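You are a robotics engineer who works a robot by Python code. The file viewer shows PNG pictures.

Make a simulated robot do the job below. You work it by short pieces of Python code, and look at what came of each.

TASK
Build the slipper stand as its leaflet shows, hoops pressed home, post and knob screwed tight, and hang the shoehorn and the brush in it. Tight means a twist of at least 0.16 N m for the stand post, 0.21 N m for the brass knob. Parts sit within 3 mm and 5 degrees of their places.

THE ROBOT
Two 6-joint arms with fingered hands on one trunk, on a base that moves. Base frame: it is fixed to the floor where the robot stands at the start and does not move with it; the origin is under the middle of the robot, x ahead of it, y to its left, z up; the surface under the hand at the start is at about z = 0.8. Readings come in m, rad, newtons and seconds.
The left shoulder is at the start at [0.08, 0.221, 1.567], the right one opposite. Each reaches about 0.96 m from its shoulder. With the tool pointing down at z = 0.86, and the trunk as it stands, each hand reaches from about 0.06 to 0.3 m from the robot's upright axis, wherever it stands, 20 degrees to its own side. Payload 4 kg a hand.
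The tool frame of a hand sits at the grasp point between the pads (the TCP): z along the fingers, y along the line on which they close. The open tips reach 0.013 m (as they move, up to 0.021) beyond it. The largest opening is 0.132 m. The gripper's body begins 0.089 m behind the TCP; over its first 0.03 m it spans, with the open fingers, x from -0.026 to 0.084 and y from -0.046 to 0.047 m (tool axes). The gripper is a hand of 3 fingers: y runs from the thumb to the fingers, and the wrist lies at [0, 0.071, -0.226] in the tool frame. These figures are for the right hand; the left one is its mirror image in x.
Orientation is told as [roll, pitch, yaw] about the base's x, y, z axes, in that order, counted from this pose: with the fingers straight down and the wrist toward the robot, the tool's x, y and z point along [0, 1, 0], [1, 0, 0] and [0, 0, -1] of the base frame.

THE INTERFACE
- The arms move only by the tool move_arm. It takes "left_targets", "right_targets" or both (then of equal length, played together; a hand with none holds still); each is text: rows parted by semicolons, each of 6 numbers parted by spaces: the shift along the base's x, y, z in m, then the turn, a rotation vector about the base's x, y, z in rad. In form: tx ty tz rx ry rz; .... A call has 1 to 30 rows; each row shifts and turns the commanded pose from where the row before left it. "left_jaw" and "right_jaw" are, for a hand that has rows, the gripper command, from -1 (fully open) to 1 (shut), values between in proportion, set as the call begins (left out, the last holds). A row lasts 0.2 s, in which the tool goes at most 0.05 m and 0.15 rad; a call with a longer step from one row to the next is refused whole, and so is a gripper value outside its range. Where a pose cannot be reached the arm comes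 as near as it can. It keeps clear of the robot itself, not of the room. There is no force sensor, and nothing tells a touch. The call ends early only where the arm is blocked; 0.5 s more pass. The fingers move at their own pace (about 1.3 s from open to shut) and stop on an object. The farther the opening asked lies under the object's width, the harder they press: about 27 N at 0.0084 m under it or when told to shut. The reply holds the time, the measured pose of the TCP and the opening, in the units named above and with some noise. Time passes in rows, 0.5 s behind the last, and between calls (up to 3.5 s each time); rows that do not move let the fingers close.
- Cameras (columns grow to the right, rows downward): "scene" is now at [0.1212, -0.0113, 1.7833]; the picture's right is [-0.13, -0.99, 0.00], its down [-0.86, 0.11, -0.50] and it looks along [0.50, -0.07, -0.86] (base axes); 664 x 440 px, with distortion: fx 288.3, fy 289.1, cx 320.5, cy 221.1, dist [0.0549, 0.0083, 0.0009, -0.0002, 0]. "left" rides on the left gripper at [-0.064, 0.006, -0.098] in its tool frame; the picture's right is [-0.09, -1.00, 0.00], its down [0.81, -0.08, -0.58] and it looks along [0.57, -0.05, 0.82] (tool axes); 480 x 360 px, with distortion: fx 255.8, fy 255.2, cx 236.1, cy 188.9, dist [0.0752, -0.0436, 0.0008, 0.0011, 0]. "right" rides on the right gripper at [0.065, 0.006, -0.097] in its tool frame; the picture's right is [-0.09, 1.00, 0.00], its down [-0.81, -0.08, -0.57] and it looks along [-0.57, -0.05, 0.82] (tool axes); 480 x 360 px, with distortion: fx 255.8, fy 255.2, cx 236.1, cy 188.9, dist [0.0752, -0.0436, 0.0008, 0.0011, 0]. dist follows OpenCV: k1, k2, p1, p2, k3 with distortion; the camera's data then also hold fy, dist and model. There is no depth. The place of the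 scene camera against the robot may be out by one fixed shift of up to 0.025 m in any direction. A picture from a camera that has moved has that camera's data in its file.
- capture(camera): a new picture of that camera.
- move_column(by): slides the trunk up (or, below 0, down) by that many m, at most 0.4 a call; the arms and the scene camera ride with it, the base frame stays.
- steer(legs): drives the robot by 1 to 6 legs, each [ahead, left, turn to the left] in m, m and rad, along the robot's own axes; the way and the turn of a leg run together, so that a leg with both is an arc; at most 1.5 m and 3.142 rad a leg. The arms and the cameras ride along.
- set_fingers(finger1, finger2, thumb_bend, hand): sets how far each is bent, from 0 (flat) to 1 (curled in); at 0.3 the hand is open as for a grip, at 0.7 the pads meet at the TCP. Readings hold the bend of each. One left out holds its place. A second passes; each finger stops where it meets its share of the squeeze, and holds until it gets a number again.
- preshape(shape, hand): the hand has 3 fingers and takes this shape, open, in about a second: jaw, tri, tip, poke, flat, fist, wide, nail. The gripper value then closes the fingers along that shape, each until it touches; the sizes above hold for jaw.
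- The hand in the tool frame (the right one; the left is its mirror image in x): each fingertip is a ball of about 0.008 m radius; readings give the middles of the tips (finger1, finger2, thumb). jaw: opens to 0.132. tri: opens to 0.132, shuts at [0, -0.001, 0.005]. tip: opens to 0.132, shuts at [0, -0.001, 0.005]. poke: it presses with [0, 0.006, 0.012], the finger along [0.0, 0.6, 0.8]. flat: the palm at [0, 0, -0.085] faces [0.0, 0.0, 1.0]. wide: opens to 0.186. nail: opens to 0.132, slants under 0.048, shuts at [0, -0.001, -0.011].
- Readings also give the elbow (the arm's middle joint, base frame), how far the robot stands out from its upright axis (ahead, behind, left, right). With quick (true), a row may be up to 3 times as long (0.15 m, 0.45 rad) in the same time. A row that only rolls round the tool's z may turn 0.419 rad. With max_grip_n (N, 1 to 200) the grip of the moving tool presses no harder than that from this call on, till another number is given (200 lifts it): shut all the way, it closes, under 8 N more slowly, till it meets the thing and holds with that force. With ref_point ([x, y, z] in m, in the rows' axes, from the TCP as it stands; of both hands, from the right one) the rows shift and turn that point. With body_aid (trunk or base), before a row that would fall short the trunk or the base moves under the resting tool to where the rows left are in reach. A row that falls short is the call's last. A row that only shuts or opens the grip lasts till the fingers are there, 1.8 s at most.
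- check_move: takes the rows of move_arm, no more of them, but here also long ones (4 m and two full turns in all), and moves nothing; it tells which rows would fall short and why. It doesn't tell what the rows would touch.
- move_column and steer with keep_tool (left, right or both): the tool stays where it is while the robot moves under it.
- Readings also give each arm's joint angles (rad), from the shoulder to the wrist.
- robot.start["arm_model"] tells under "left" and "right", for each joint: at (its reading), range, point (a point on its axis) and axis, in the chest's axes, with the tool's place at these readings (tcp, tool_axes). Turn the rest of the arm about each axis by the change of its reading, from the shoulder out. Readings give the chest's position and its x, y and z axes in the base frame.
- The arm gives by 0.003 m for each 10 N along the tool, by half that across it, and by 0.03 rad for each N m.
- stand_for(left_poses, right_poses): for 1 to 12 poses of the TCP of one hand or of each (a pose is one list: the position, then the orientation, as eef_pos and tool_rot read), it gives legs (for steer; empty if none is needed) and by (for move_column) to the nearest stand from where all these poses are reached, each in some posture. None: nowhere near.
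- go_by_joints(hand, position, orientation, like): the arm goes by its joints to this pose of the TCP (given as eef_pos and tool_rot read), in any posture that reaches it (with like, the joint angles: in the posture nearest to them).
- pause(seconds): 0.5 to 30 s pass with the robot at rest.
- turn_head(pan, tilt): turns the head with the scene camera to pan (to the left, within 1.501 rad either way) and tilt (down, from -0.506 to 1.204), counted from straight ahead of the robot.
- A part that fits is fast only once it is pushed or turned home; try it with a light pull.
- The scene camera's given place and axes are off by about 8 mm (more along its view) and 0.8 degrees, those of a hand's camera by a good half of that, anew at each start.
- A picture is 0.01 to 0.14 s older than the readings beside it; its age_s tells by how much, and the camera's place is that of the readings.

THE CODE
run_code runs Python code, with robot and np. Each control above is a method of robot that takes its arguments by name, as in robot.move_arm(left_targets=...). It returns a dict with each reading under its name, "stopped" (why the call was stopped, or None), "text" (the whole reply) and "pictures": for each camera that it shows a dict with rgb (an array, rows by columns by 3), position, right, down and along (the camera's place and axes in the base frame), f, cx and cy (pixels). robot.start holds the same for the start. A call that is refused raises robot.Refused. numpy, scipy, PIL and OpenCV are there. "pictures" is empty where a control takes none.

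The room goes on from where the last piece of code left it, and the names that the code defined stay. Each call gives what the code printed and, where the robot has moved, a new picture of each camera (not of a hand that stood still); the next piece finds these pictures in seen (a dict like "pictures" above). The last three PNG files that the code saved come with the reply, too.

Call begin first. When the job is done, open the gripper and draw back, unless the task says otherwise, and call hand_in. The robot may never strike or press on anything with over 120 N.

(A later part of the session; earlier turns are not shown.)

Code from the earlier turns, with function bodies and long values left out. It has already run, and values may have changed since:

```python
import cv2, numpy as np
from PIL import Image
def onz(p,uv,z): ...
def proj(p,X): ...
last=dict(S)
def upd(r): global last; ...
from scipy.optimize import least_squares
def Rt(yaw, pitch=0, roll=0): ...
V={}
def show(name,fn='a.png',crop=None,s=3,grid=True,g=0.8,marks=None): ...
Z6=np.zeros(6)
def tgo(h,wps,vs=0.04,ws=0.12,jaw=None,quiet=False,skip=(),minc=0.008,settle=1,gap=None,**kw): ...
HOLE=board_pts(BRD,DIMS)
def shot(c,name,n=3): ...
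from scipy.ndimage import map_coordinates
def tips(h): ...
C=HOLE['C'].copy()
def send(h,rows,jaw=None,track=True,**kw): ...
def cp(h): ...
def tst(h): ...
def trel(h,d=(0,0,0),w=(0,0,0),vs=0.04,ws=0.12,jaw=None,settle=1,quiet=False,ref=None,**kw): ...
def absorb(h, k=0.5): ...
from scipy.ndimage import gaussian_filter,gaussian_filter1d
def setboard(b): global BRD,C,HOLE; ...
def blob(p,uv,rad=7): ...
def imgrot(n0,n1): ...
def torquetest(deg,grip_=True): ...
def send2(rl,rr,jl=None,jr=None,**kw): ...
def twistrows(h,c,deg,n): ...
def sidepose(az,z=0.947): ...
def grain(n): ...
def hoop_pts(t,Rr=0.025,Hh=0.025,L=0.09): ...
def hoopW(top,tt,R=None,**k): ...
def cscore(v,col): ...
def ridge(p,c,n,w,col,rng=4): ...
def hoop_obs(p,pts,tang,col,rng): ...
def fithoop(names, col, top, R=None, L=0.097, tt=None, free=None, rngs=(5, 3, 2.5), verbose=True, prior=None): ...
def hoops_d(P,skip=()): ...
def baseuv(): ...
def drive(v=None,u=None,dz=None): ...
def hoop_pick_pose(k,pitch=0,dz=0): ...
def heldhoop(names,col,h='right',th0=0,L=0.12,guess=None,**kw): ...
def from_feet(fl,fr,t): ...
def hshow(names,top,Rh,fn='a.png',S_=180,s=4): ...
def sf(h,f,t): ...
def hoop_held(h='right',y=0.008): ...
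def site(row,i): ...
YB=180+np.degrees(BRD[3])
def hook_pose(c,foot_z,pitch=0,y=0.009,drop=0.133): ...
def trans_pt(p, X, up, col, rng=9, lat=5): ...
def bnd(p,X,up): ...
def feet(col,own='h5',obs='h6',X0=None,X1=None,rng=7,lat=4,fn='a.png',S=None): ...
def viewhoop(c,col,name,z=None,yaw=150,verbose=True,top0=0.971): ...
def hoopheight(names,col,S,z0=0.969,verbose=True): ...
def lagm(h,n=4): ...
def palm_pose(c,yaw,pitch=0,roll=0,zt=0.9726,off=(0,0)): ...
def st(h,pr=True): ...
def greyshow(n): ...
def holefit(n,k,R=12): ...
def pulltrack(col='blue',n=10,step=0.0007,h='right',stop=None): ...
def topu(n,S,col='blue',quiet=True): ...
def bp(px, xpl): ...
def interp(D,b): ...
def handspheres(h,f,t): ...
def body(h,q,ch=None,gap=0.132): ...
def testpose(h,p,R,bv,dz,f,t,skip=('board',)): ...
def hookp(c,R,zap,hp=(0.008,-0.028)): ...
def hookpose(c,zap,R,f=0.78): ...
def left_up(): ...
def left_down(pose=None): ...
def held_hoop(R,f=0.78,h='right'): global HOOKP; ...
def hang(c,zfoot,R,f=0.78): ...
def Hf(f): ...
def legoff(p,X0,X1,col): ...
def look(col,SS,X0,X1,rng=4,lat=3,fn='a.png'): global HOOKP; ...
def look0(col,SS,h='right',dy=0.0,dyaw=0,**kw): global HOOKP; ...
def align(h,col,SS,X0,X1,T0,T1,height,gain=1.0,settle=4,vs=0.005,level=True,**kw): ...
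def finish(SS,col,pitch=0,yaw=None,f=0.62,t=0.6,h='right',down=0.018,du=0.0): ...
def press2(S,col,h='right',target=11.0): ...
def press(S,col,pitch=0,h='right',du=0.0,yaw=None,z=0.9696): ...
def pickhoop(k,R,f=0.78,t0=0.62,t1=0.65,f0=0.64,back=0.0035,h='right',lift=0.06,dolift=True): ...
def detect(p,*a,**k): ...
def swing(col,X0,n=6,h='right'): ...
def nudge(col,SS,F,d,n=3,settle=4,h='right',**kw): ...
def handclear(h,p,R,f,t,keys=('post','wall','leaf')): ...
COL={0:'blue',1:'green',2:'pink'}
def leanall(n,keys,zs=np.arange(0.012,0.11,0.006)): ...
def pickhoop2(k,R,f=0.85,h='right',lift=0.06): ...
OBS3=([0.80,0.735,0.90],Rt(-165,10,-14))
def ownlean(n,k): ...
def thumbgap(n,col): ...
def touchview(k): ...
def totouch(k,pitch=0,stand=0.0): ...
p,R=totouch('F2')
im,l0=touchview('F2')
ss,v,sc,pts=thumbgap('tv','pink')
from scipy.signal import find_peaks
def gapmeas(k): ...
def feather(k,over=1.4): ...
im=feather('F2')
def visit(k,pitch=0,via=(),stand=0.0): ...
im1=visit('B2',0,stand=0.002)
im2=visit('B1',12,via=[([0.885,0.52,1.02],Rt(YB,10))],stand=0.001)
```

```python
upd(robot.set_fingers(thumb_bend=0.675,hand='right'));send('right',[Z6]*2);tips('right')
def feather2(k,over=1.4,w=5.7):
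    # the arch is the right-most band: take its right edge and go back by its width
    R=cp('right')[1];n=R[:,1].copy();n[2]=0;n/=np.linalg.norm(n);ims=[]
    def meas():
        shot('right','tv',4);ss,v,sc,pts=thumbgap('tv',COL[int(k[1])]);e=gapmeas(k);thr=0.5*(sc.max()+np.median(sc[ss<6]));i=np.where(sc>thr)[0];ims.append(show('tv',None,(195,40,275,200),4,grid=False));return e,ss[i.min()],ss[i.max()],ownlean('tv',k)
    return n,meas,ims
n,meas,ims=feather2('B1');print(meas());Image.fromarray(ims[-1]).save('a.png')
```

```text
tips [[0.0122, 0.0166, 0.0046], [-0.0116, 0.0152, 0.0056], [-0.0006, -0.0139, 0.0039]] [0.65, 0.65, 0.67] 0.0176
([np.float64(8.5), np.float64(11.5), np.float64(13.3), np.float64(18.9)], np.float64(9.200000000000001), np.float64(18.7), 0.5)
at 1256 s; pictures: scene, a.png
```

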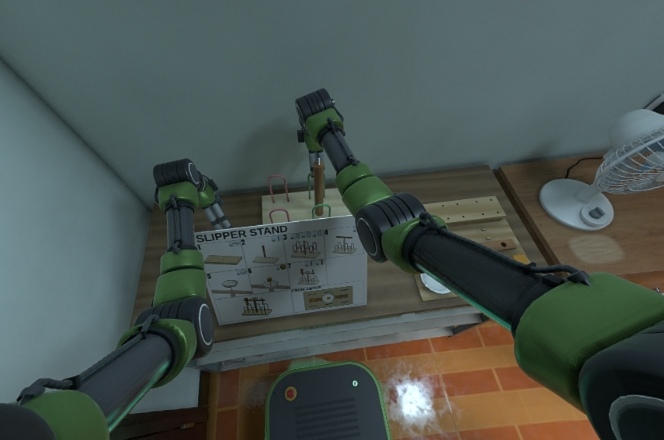

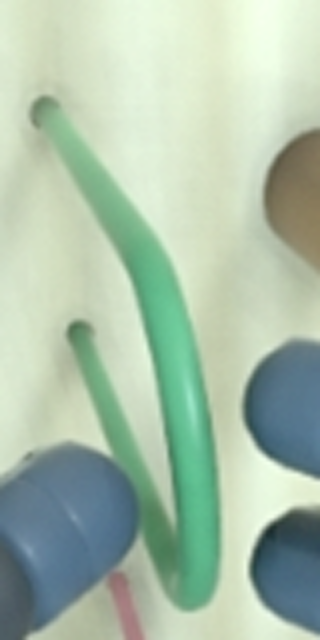

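```python
def feather3(k,te=None,over=1.4):
    n,meas,ims=feather2(k);e,a,b,l=meas();te=te or e[0];g=b-5.5-te;print(k,'gap %.1f'%g,np.round(e,1).tolist(),'lean',l);tot=0
    if not(1.5<g<10): print('odd');return np.hstack(ims)
    if g>2.7:
        d=g-2.2;trel('right',n*d/1000,vs=0.002,quiet=True,settle=3);tot+=d;e,a,b,l=meas();g=b-5.5-te;print('  gap %.1f'%g,np.round(e,1).tolist(),'lean',l)
    d=min(g,3)+over;trel('right',n*d/1000,vs=0.0015,quiet=True,settle=3);tot+=d;e,a,b,l=meas();print('  touch gap %.1f'%(b-5.5-te),np.round(e,1).tolist(),'lean',l,lagm('right',1)[:3])
    trel('right',-n*tot/1000,vs=0.002,quiet=True,settle=3);e,a,b,l=meas();print('  back lean',l);return np.hstack(ims[-3:])
im=feather3('B1',te=8.4);Image.fromarray(im).save('a.png')
```

```text
B1 gap 4.8 [8.4, 11.5, 13.3, 18.9] lean 0.5
  gap 2.4 [8.6, 9.6, 11.0, 16.5] lean 0.3
  touch gap -0.2 [8.2, 13.9] lean 0.1 [ 0.5  0.5 -0.5]
  back lean -4.5
at 1261 s; pictures: scene, a.png
```

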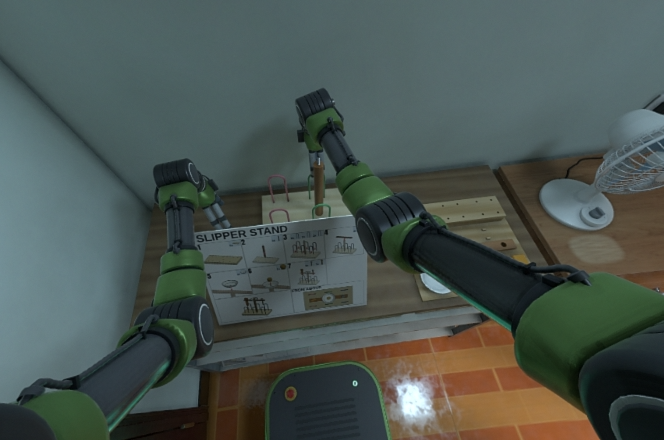

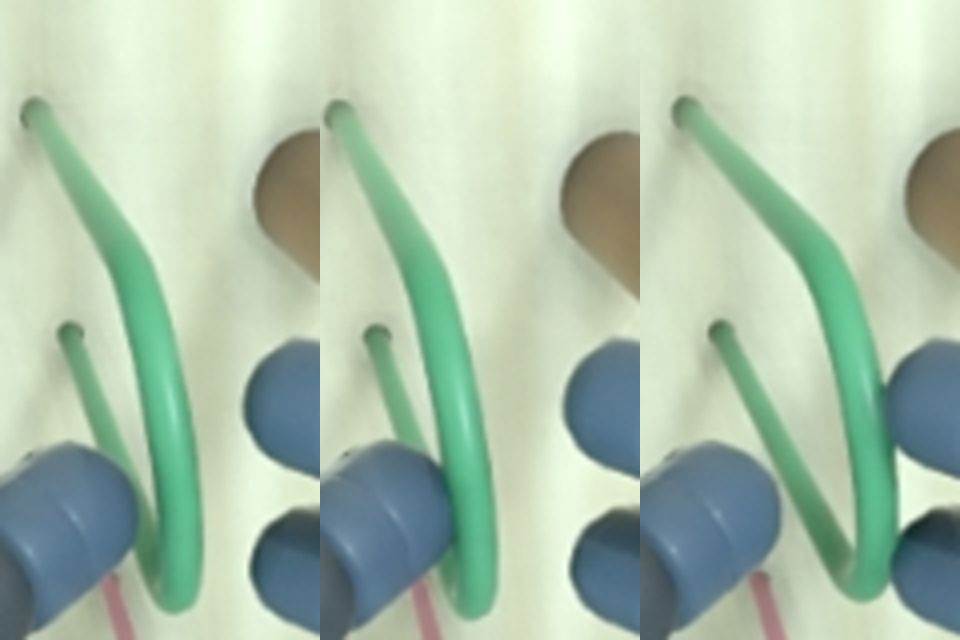

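```python
sf('right',0.65,0.62)
SS=[HOLE['B2'],HOLE['B3']]
press(SS,'green',pitch=10)
print(ownlean('r','B1'));show('r','a.png',None,2);pass
```

```text
tips [[0.0122, 0.0166, 0.0046], [-0.0116, 0.0152, 0.0056], [0.0003, -0.0227, 0.004]] [0.65, 0.65, 0.62] 0.0257
cmd z 0.9757 meas 0.9784 lag [ 0.3  0.4  2.7 -4.3  3.6  1.4] tips y [ 4.4  5.1 -3.2] z [4.8 4.4 0.4]
cmd z 0.9687 meas 0.9783 lag [ 0.5  0.   9.6 -3.8 -0.2  2.2] tips y [ 4.4  5.1 -3.2] z [4.8 4.4 0.4]
cmd z 0.9670 meas 0.9781 lag [ 0.7 -0.  11.1 -3.8 -1.3  2.2] tips y [ 4.4  5.4 -3.2] z [4.8 4.6 0.4]
no holes r
pressed [-0.6 -0.5 -0.6 -0.3]
cmd z 0.9909 meas 0.9901 lag [ 0.5  0.5 -0.8 -3.   2.6  0.3] tips y [-0.4  1.3  0.6] z [ 2.7  1.9 -1.8]
no holes r
released [-1.  -0.9 -0.9 -0.4]
0.4
at 1270 s; pictures: scene, right, a.png
```

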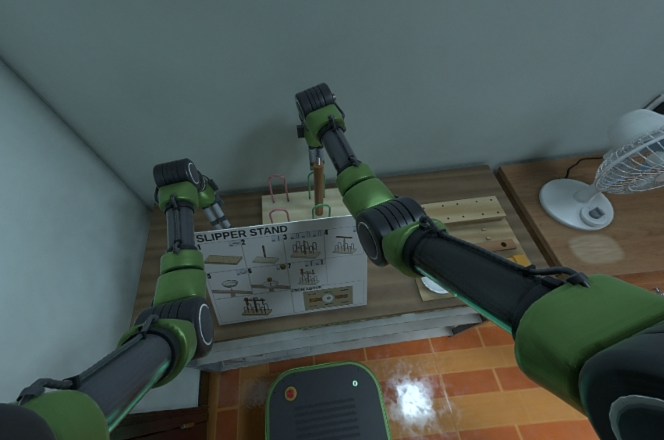

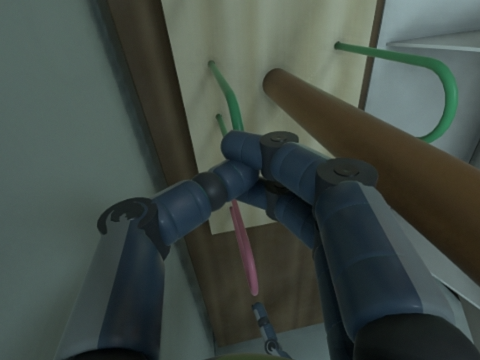

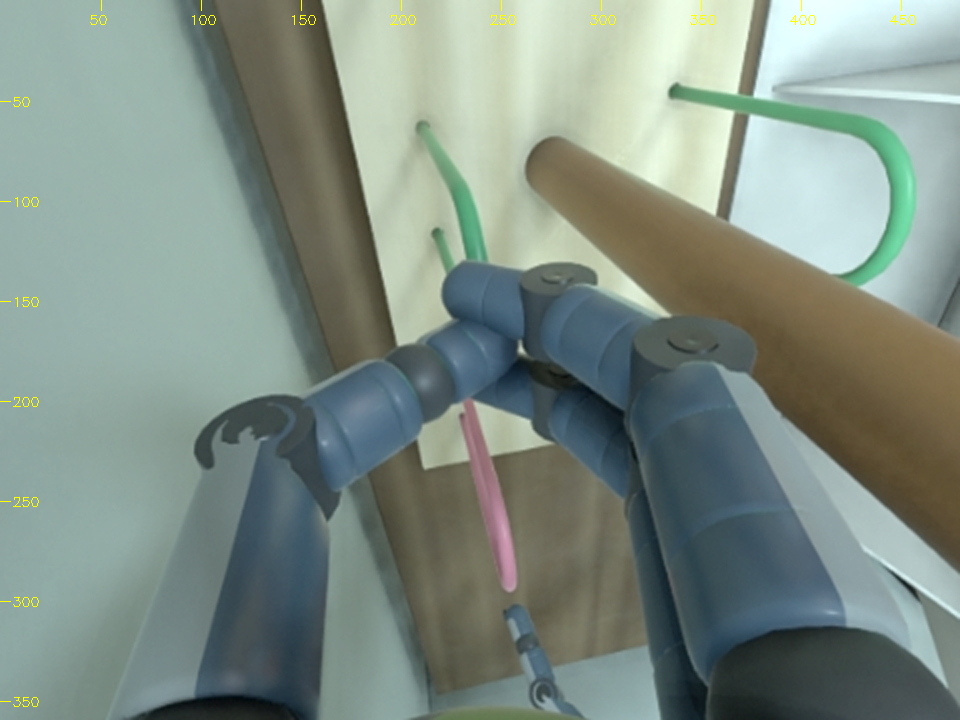

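```python
R=cp('right')[1];trel('right',(0,0,0.015),vs=0.008,quiet=True)
send('right',[Z6],jaw=0.7);send('right',[Z6],jaw=0.79);send('right',[Z6]*2);tips('right')
p,R=totouch('B1',11,-0.001)
tgo('right',[(p+[0,0,0.025],R)],vs=0.01,skip=('hoops',),settle=2,quiet=True,minc=0.0);print(absorb('right',0.7).round(1))
tgo('right',[(p+[0,0,0.02],R),(p,R)],vs=0.005,skip=('hoops',),settle=3,quiet=True,minc=0.0);print(handclear('right',p,R,0.665,0.66))
im=feather3('B1',over=1.2);Image.fromarray(im).save('a.png')
```

```text
tips [[0.0122, 0.0151, 0.0047], [-0.0115, 0.0151, 0.0054], [-0.0005, -0.0167, 0.0037]] [0.66, 0.66, 0.66] 0.0131
[ 0.3 -0.2  0.1 -0.5  0.2  2.3]
{'post': (8.5, 'fprox'), 'wall': (16.8, 'palm'), 'leaf': (184.1, 'fprox')}
B1 gap 4.5 [9.5, 12.8, 14.1, 19.7] lean 0.3
  gap 2.1 [9.5, 11.5, 17.4] lean -0.1
  touch gap -1.1 [7.8, 8.7, 14.1] lean 0.1 [-0.3  0.  -0.6]
  back lean 0.3
at 1280 s; pictures: scene, right, a.png
```

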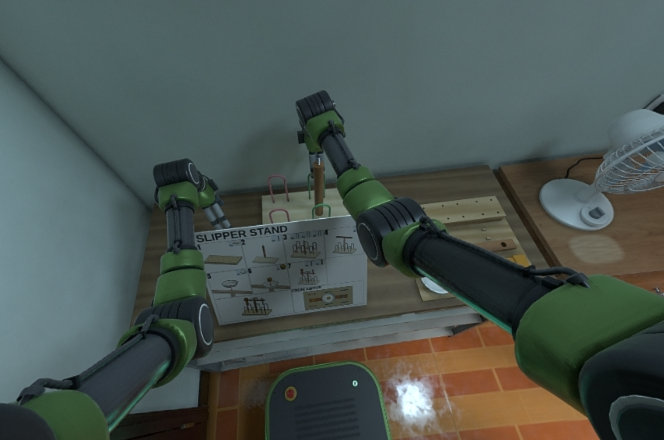

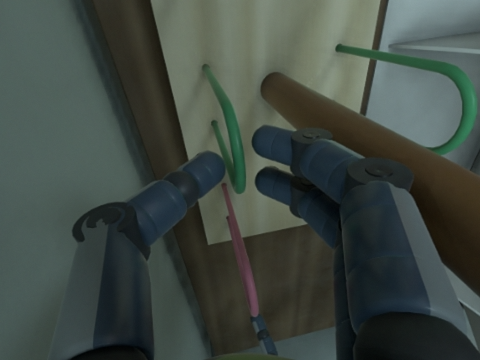

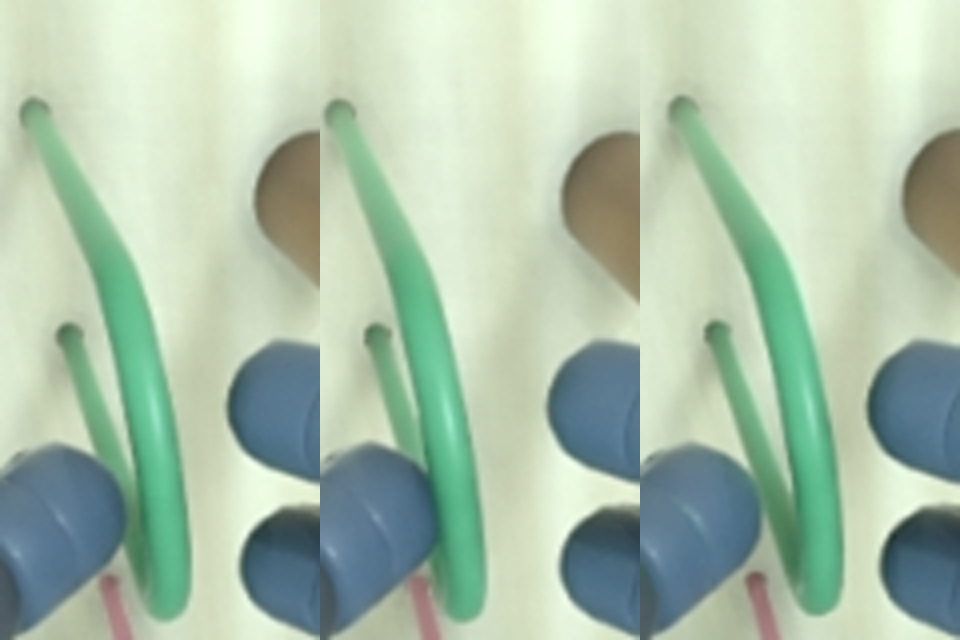

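```python
def visit3(k,pitch=0,via=(),stand=-0.001,te=None):
    p0,R0_=cp('right');p,R=totouch(k,pitch,stand)
    tgo('right',[(p0+[0,0,0.04],R0_)],vs=0.008,skip=('hoops',),quiet=True,minc=0.002)
    tgo('right',list(via)+[(p+[0,0,0.035],R)],vs=0.02,ws=0.08,quiet=True,minc=0.002,settle=2);print(absorb('right',0.7).round(1),handclear('right',p,R,0.665,0.66))
    tgo('right',[(p+[0,0,0.02],R),(p,R)],vs=0.005,skip=('hoops',),settle=3,quiet=True,minc=0.0)
    return feather3(k,over=1.2,te=te)
im=visit3('F1',-15,via=[([0.885,0.54,1.02],Rt(YB,8)),([0.82,0.57,1.03],Rt(YB,0)),([0.755,0.55,1.03],Rt(YB,-10))],stand=0.0)
Image.fromarray(im).save('a.png')
```

```text
[-0.2  0.2 -0.7  2.3  0.6  2.1] {'post': (6.5, 'tmid'), 'wall': (169.4, 'tmid'), 'leaf': (22.3, 'palm')}
F1 gap 5.8 [8.9, 14.8, 20.3] lean 0.1
  gap 2.1 [8.9, 11.3, 16.7] lean 0.2
  touch gap 7.5 [9.1, 14.2, 20.8] lean 0.1 [ 0.  -0.   0.1]
  back lean 0.2
at 1292 s; pictures: scene, right, a.png
```

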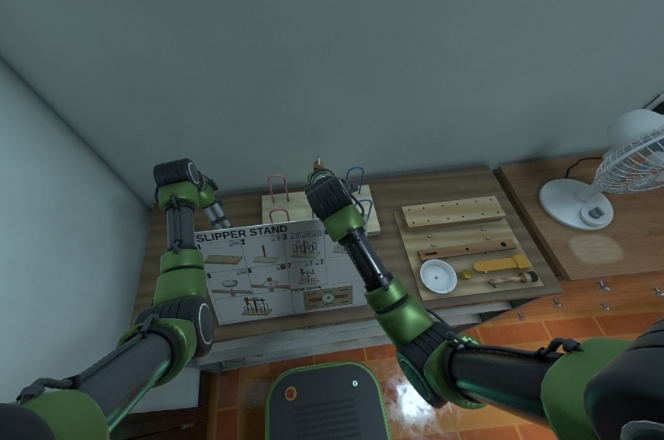

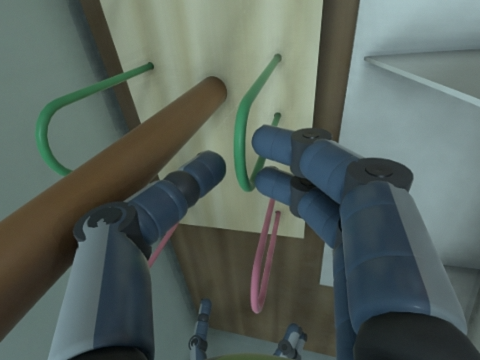

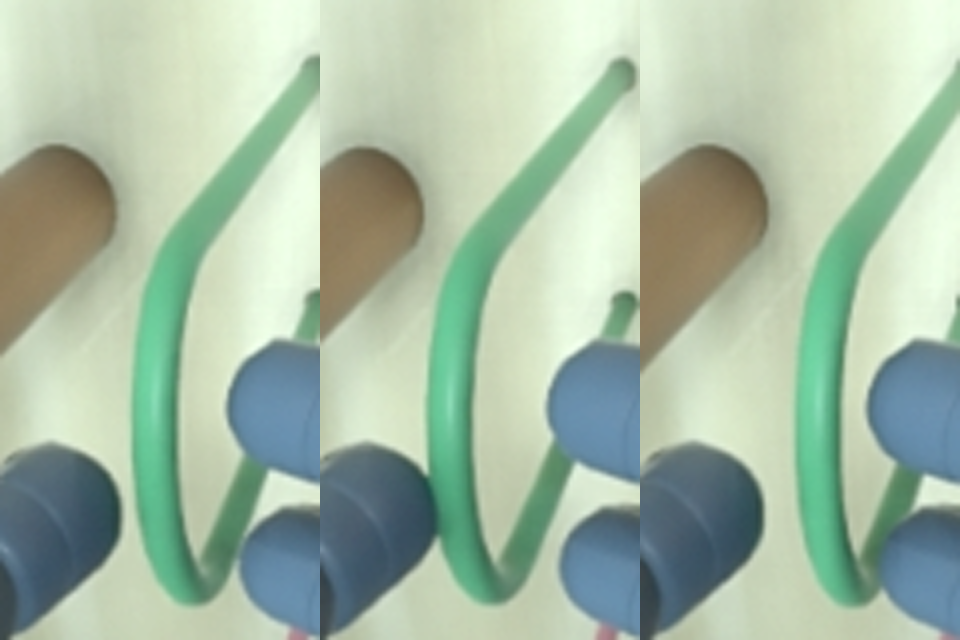

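```python
p0,R0_=cp('right')
tgo('right',[(p0+[0,0,0.04],R0_)],vs=0.008,skip=('hoops',),quiet=True,minc=0.002)
tgo('right',[([0.755,0.41,1.03],Rt(YB,-12))],vs=0.02,quiet=True,minc=0.002)
tgo('left',[([0.81,0.75,1.03],OBS3[1]),([0.82,0.77,1.15],Rt(-155,4,-8)),([0.82,0.77,1.17],Rt(-148,0,-6))],vs=0.04,quiet=True)
drive(v=0.37)
def visit4(k,via=()):
    p,R=totouch(k,0,0.0)
    tgo('right',list(via)+[(p+[0,0,0.035],R)],vs=0.02,ws=0.08,quiet=True,minc=0.002,settle=2);print(absorb('right',0.7).round(1))
    tgo('right',[(p+[0,0,0.02],R),(p,R)],vs=0.005,skip=('hoops',),settle=3,quiet=True,minc=0.0)
    im=feather(k,over=1.3);tgo('right',[(p+[0,0,0.045],R)],vs=0.008,skip=('hoops',),quiet=True,minc=0.002);return im
im1=visit4('F0');im2=visit4('B0')
Image.fromarray(np.hstack([i for i in(im1,im2) if i is not None])).save('a.png')
```

```text
base [0.1808 0.3697 1.4686] heading -0.61
[-0.5  0.6 -0.1 -3.9  3.6 -2.7]
F0 edges [np.float64(8.3), np.float64(14.0), np.float64(19.7)] lean -0.1
  edges [np.float64(8.3), np.float64(10.7), np.float64(17.2)] lean 0.0
  touch: moved 3.7 edges [np.float64(7.8), np.float64(13.4), np.float64(15.6)] lean -0.3 thumb y -0.0166 lag [ 0.5 -0.1  0.3]
  back: edges [np.float64(7.8), np.float64(13.4), np.float64(19.0)] lean -0.1
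[-0.8  0.5  0.1  0.9 -2.2  1.7]
B0 edges [np.float64(7.7), np.float64(14.9), np.float64(20.3)] lean 0.3
  edges [np.float64(7.7), np.float64(8.9), np.float64(14.5), np.float64(15.9)] lean 0.2
  touch: moved 2.5 edges [np.float64(8.7), np.float64(14.3), np.float64(16.3)] lean -0.0 thumb y -0.0174 lag [ 1.1  0.5 -0.9]
  back: edges [np.float64(8.5), np.float64(14.7), np.float64(20.2)] lean 0.4
at 1320 s; pictures: scene, right, left, a.png
```

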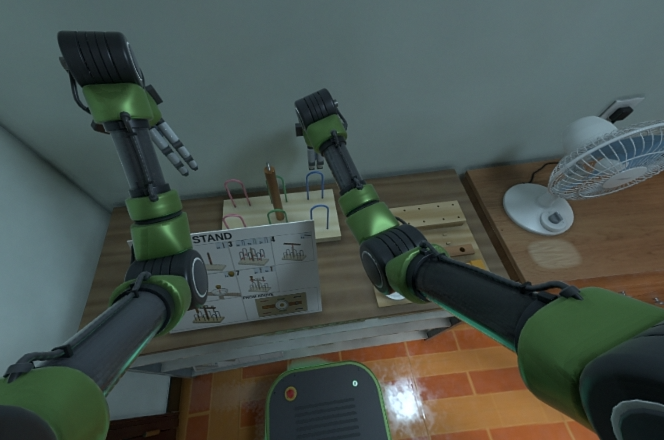

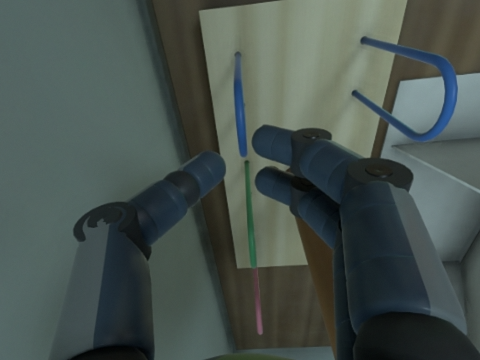

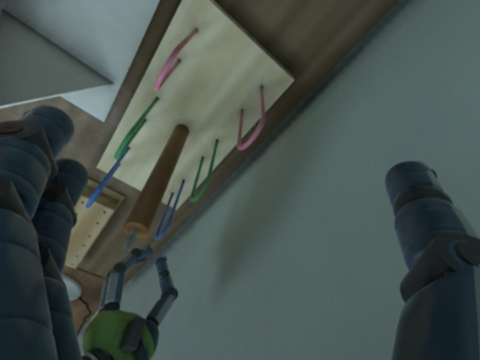

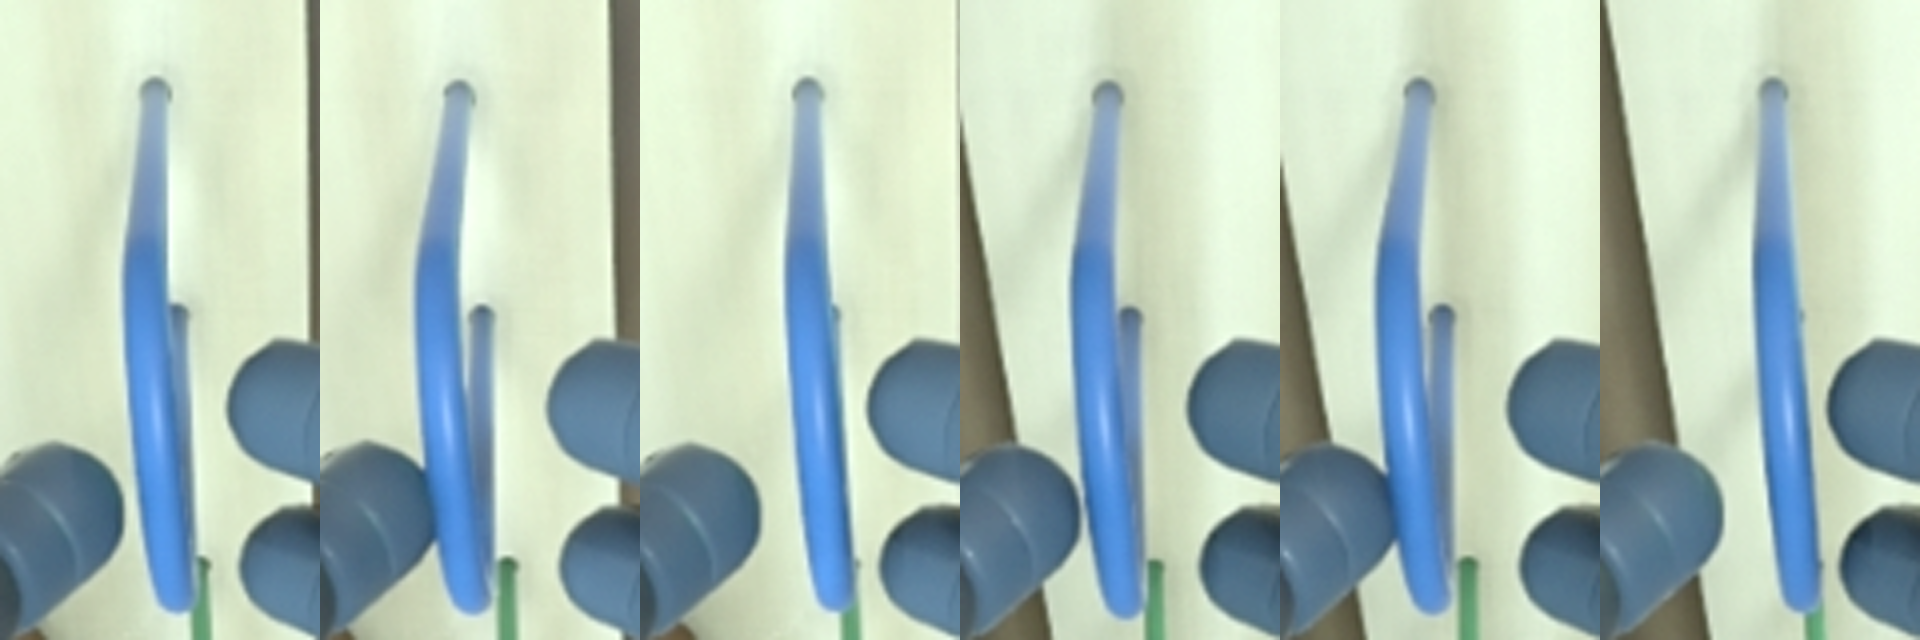

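```python
tgo('right',[([0.86,0.31,1.08],Rt(YB)),([0.82,0.33,1.14],Rt(180))],vs=0.03,jaw=-0.3,quiet=True,settle=3)
shot('right','st0',4)
tgo('right',[([0.8206,0.40,1.135],Rt(180))],vs=0.03,quiet=True,settle=3);shot('right','st1',4)
tgo('right',[([0.8206,0.49,1.135],Rt(180))],vs=0.03,quiet=True,settle=3,minc=0.005);shot('right','st2',4)
shot('left','st3',4)
ims=[]
for n in('st0','st1','st2','st3'):
    q=proj(V[n],[[C[0],C[1],1.085]])[0].astype(int);th=np.linspace(0,6.28,9)[:-1]
    mk=proj(V[n],[[C[0],C[1],1.10]]+[[C[0]+0.0135*np.cos(t),C[1]+0.0135*np.sin(t),1.072] for t in th]);x0=np.clip(q[0]-40,0,400);y0=np.clip(q[1]-45,0,270)
    ims.append(show(n,None,(x0,y0,x0+80,y0+90),6,marks=mk))
Image.fromarray(np.hstack(ims)).save('a.png');print(C)
```

```text
[0.8206 0.4407 0.8316]
at 1324 s; pictures: scene, right, a.png
```

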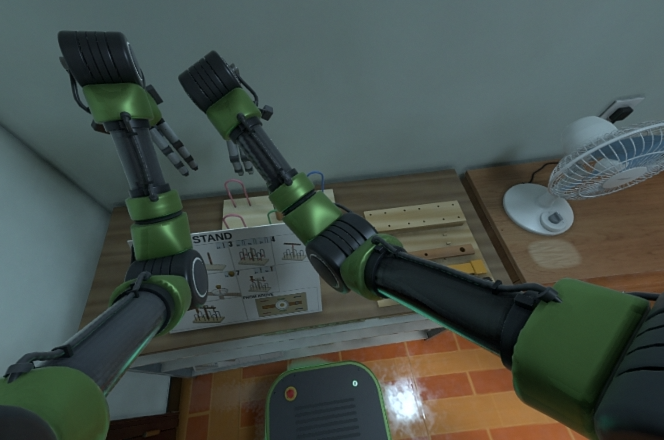

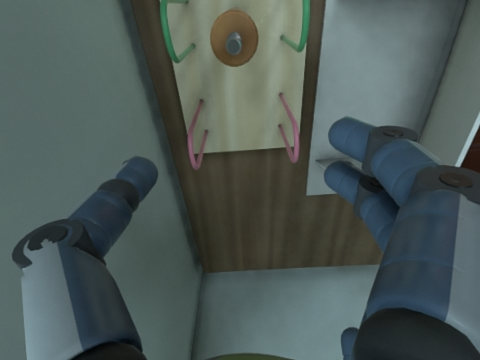

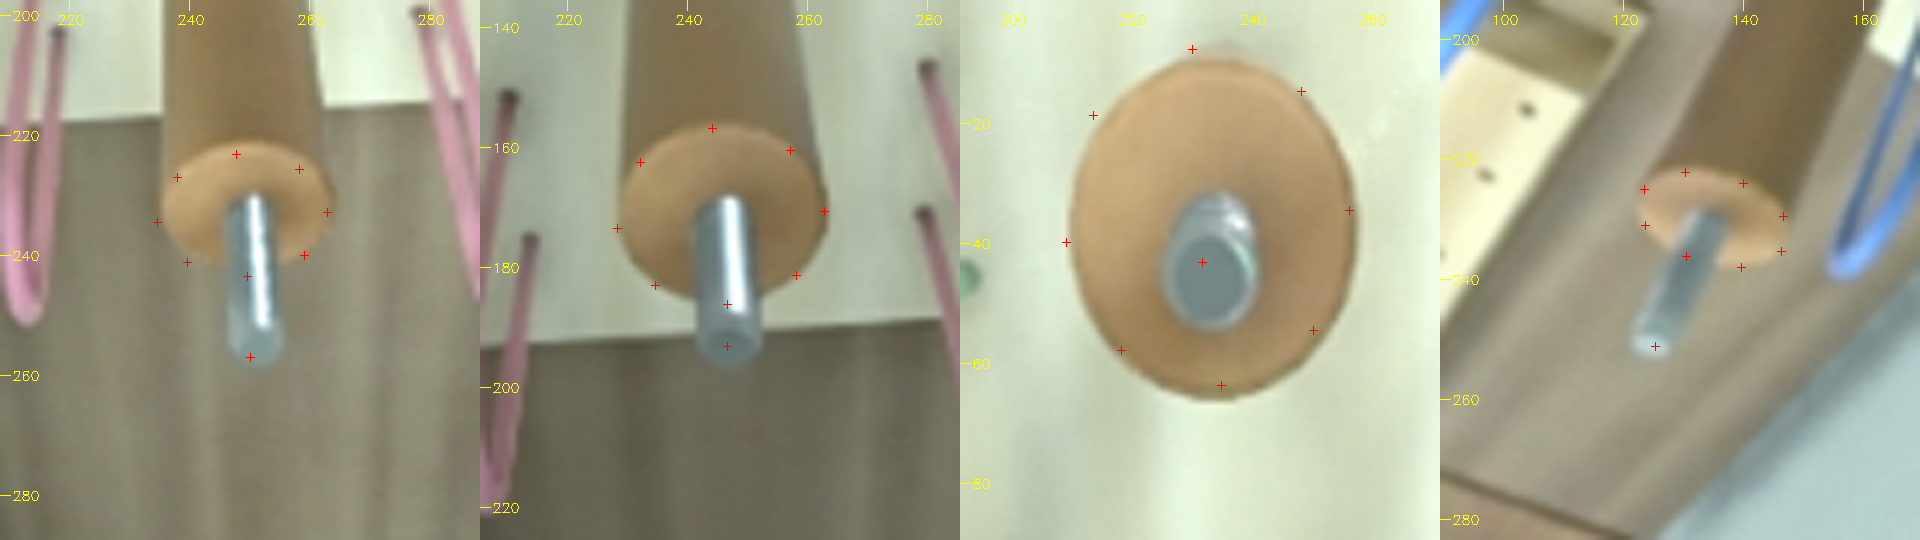

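```python
def tri2(obs,x0):
    s=least_squares(lambda X:np.concatenate([proj(V[n],[X])[0]-np.array(q) for n,q in obs]),x0,x_scale=0.001);return s.x,np.abs(s.fun).max().round(2)
STUD,r1=tri2([('st0',(250.9,255.3)),('st1',(246.7,193.2)),('st2',(233.0,46.2)),('st3',(124.6,250.8))],[0.82,0.44,1.1])
PTOP,r2=tri2([('st0',(249.6,231.5)),('st1',(245.8,171)),('st2',(233.6,37.3)),('st3',(134.6,229.5))],[0.82,0.44,1.07]);print(STUD,r1,PTOP,r2)
tgo('right',[([0.80,0.40,1.15],Rt(180)),([0.75,0.28,1.15],Rt(180))],vs=0.04,quiet=True)
drive(v=0.11)
tgo('right',[([0.66,0.03,1.05],Rt(180)),([0.623,0.05,0.95],Rt(180))],vs=0.04,settle=3,jaw=-1);shot('right','cb0',4)
tgo('right',[([0.60,0.13,0.95],Rt(180))],vs=0.04,settle=3,quiet=True);shot('right','cb1',4)
tgo('right',[([0.60,0.17,0.93],Rt(180))],vs=0.04,settle=3,quiet=True);shot('right','cb2',4)
show('cb0','a.png',None,2);show('cb1','b.png',None,2);show('cb2','c.png',None,2);pass
```

```text
[0.8202 0.4417 1.0989] 1.54 [0.82   0.4407 1.0704] 0.89
base [0.1808 0.1065 1.4675] heading -0.42
right t 1332.1 uvz [0.6233 0.0506 0.9494] rpy [  -0.2    0.1 -179.7] gap 0.1318 lag [ 0.3  0.6 -0.6  3.  -2.   5.7]
at 1335 s; pictures: scene, right, left, a.png, b.png, c.png
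```

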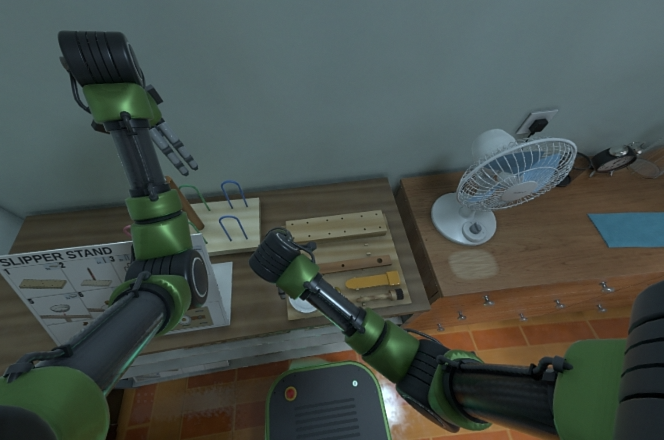

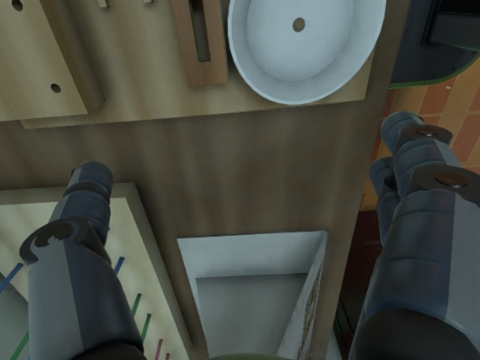

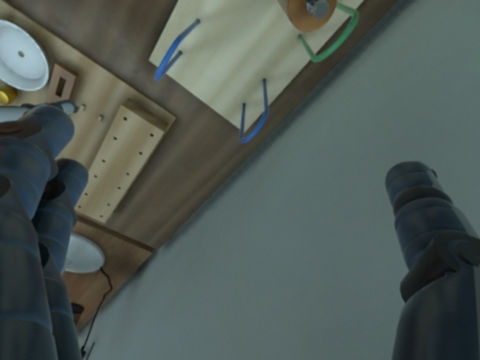

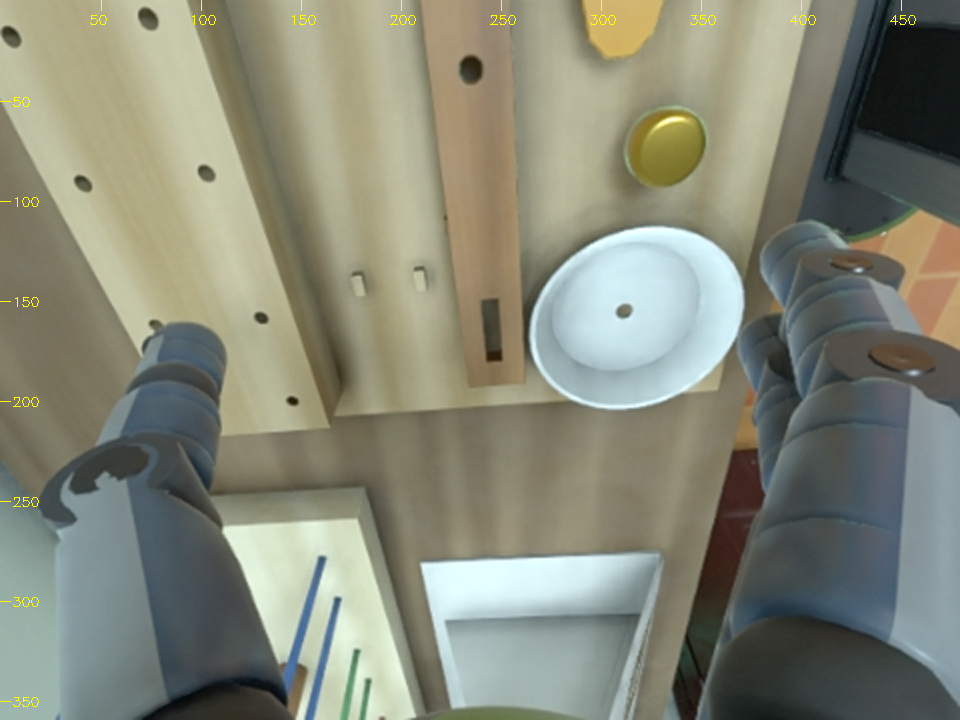

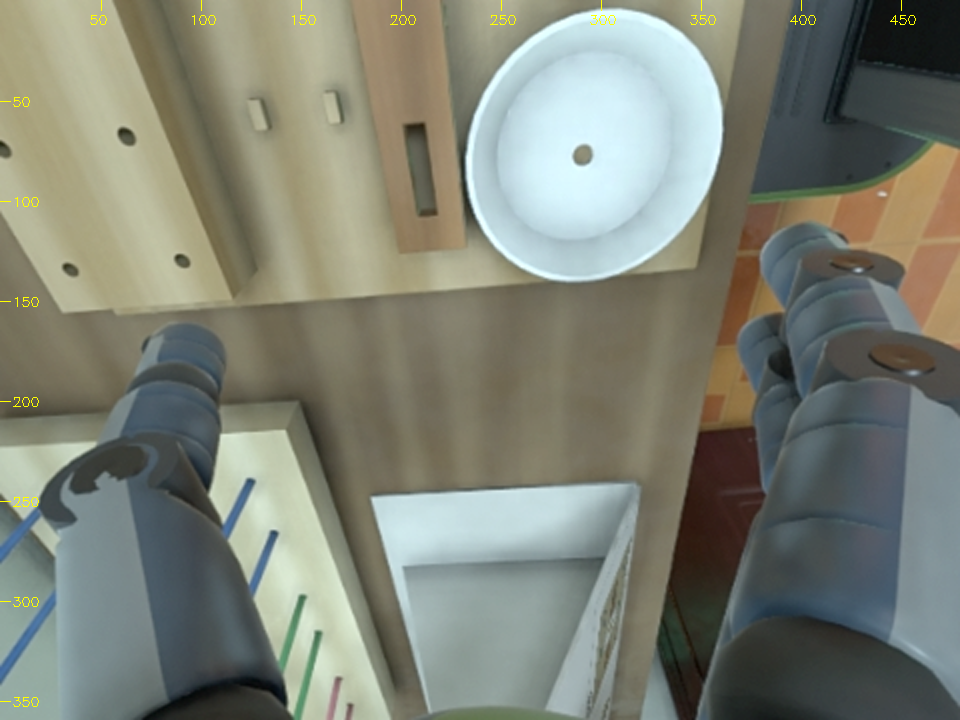

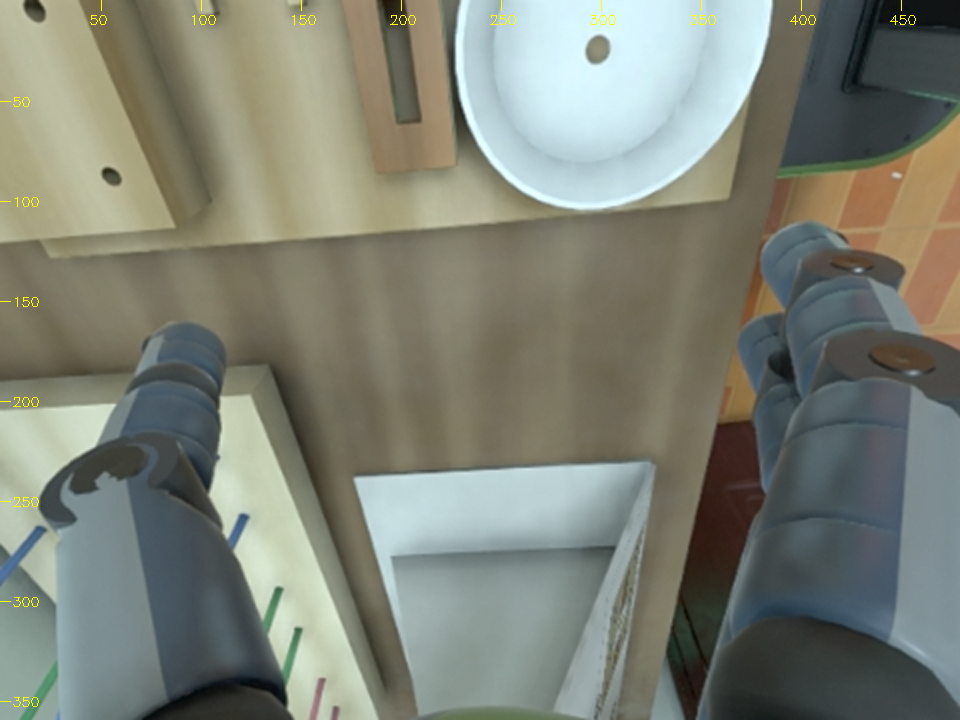

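```python
x0=[0.62,0.1,0.83]
F={'endB':[('cb0',(234.2,193.3)),('cb1',(199.3,126.3)),('cb2',(188,86))],'endF':[('cb0',(262.3,191.3)),('cb1',(232.5,124.3)),('cb2',(227.2,83))],
's1':[('cb0',(239.7,149.3)),('cb1',(201,62))],'s2':[('cb0',(248.3,148.8)),('cb1',(212,61.3))],'s3':[('cb0',(250.5,180)),('cb1',(218,107)),('cb2',(210.3,60.7))],'s4':[('cb0',(242.7,180.5)),('cb1',(208.3,107.6)),('cb2',(198,61.5))],
'sbot':[('cb0',(246.3,175)),('cb1',(213,103.8))],'dishhole':[('cb0',(311.5,155)),('cb1',(291,77)),('cb2',(298.7,24.5))]}
for k,o in F.items(): print(k,*tri2(o,x0))
Image.fromarray(np.hstack([show('cb0',None,(205,10,275,130),8),show('cb0',None,(225,120,285,240),8),show('cb0',None,(300,10,370,130),8)])).save('a.png')
```

```text
endB [0.6376 0.1525 0.8296] 0.32
endF [0.6067 0.1533 0.829 ] 0.59
s1 [0.6268 0.0996 0.829 ] 0.1
s2 [0.6181 0.1    0.8286] 0.1
s3 [0.618  0.1368 0.8286] 0.4
s4 [0.6267 0.1364 0.8293] 0.44
sbot [0.6227 0.1354 0.8209] 0.37
dishhole [0.551  0.1219 0.8116] 0.39
at 1335 s; pictures: a.png
```

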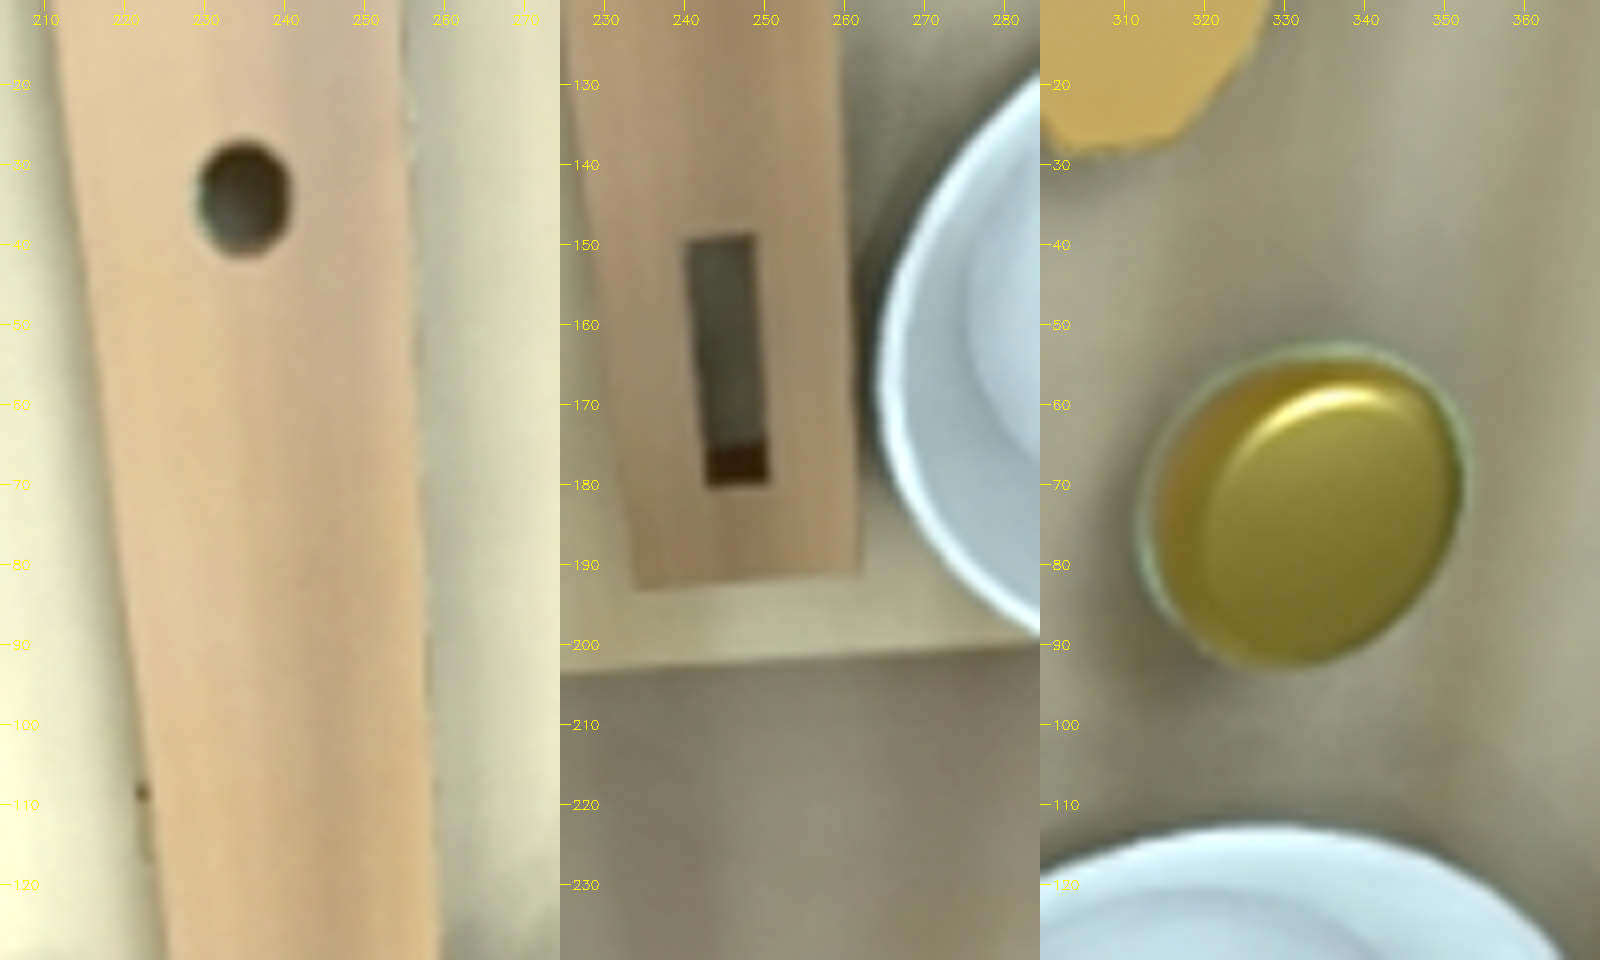

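```python
CH=onz(V['cb0'],(235.0,34.4),0.829);print(CH,[onz(V['cb0'],q,0.829) for q in((229.2,34.6),(241,34.2))])
ang=np.degrees(np.arctan2(-(0.6222-CH[0]),0.153-CH[1]));print(ang)
RC=Rt(180+ang);G=np.array([CH[0]+(0.6222-CH[0])*0.27,CH[1]+0.040,0.8232+0.0045])
tgo('right',[([G[0],G[1],0.90],RC)],vs=0.03,jaw=0.3,settle=3,quiet=True);print(absorb('right',0.7).round(1))
tgo('right',[(G+[0,0,0.03],RC),(G,RC)],vs=0.01,settle=3,skip=('table',))
shot('right','g0',3)
send('right',[Z6],jaw=1,max_grip_n=20);send('right',[Z6]*2);tst('right');tips('right')
shot('right','g1',3)
trel('right',(0,0,0.04),vs=0.008,settle=2);tips('right');shot('right','g2',3)
Image.fromarray(np.hstack([show(x,None,(120,0,380,300),2.5) for x in('g0','g1','g2')])).save('a.png')
```

```text
[0.6224 0.0037 0.829 ] [array([0.6268, 0.0034, 0.829 ]), array([0.6178, 0.004 , 0.829 ])]
0.07341531252580316
[-0.7  2.   1.3  3.8 -1.3  3.2]
near {'rack': (np.float64(0.039), 'tmid', 7)}
right t 1339.0 uvz [0.6204 0.044  0.8269] rpy [  0.   -0.1 179.8] gap 0.0452 lag [-1.9  0.3 -0.8 -0.   1.  -5.6]
right t 1340.9 uvz [0.6203 0.0439 0.8268] rpy [ -0.1  -0.1 179.9] gap 0.0282 lag [-2.   0.3 -0.9  2.   1.  -3.6]
  tips [[0.0117, 0.0227, 0.0049], [-0.0118, 0.0229, 0.005], [-0.0001, -0.0214, 0.0027]] [0.62, 0.62, 0.62] 0.0282
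right t 1342.4 uvz [0.6219 0.044  0.8659] rpy [  0.2  -0.1 179.7] gap 0.0282 lag [-0.5  0.3 -1.8 -3.   2.  -6.6]
  tips [[0.0117, 0.0227, 0.0049], [-0.0118, 0.0229, 0.005], [-0.0001, -0.0214, 0.0027]] [0.62, 0.62, 0.62] 0.0282
at 1342 s; pictures: scene, right, a.png
```

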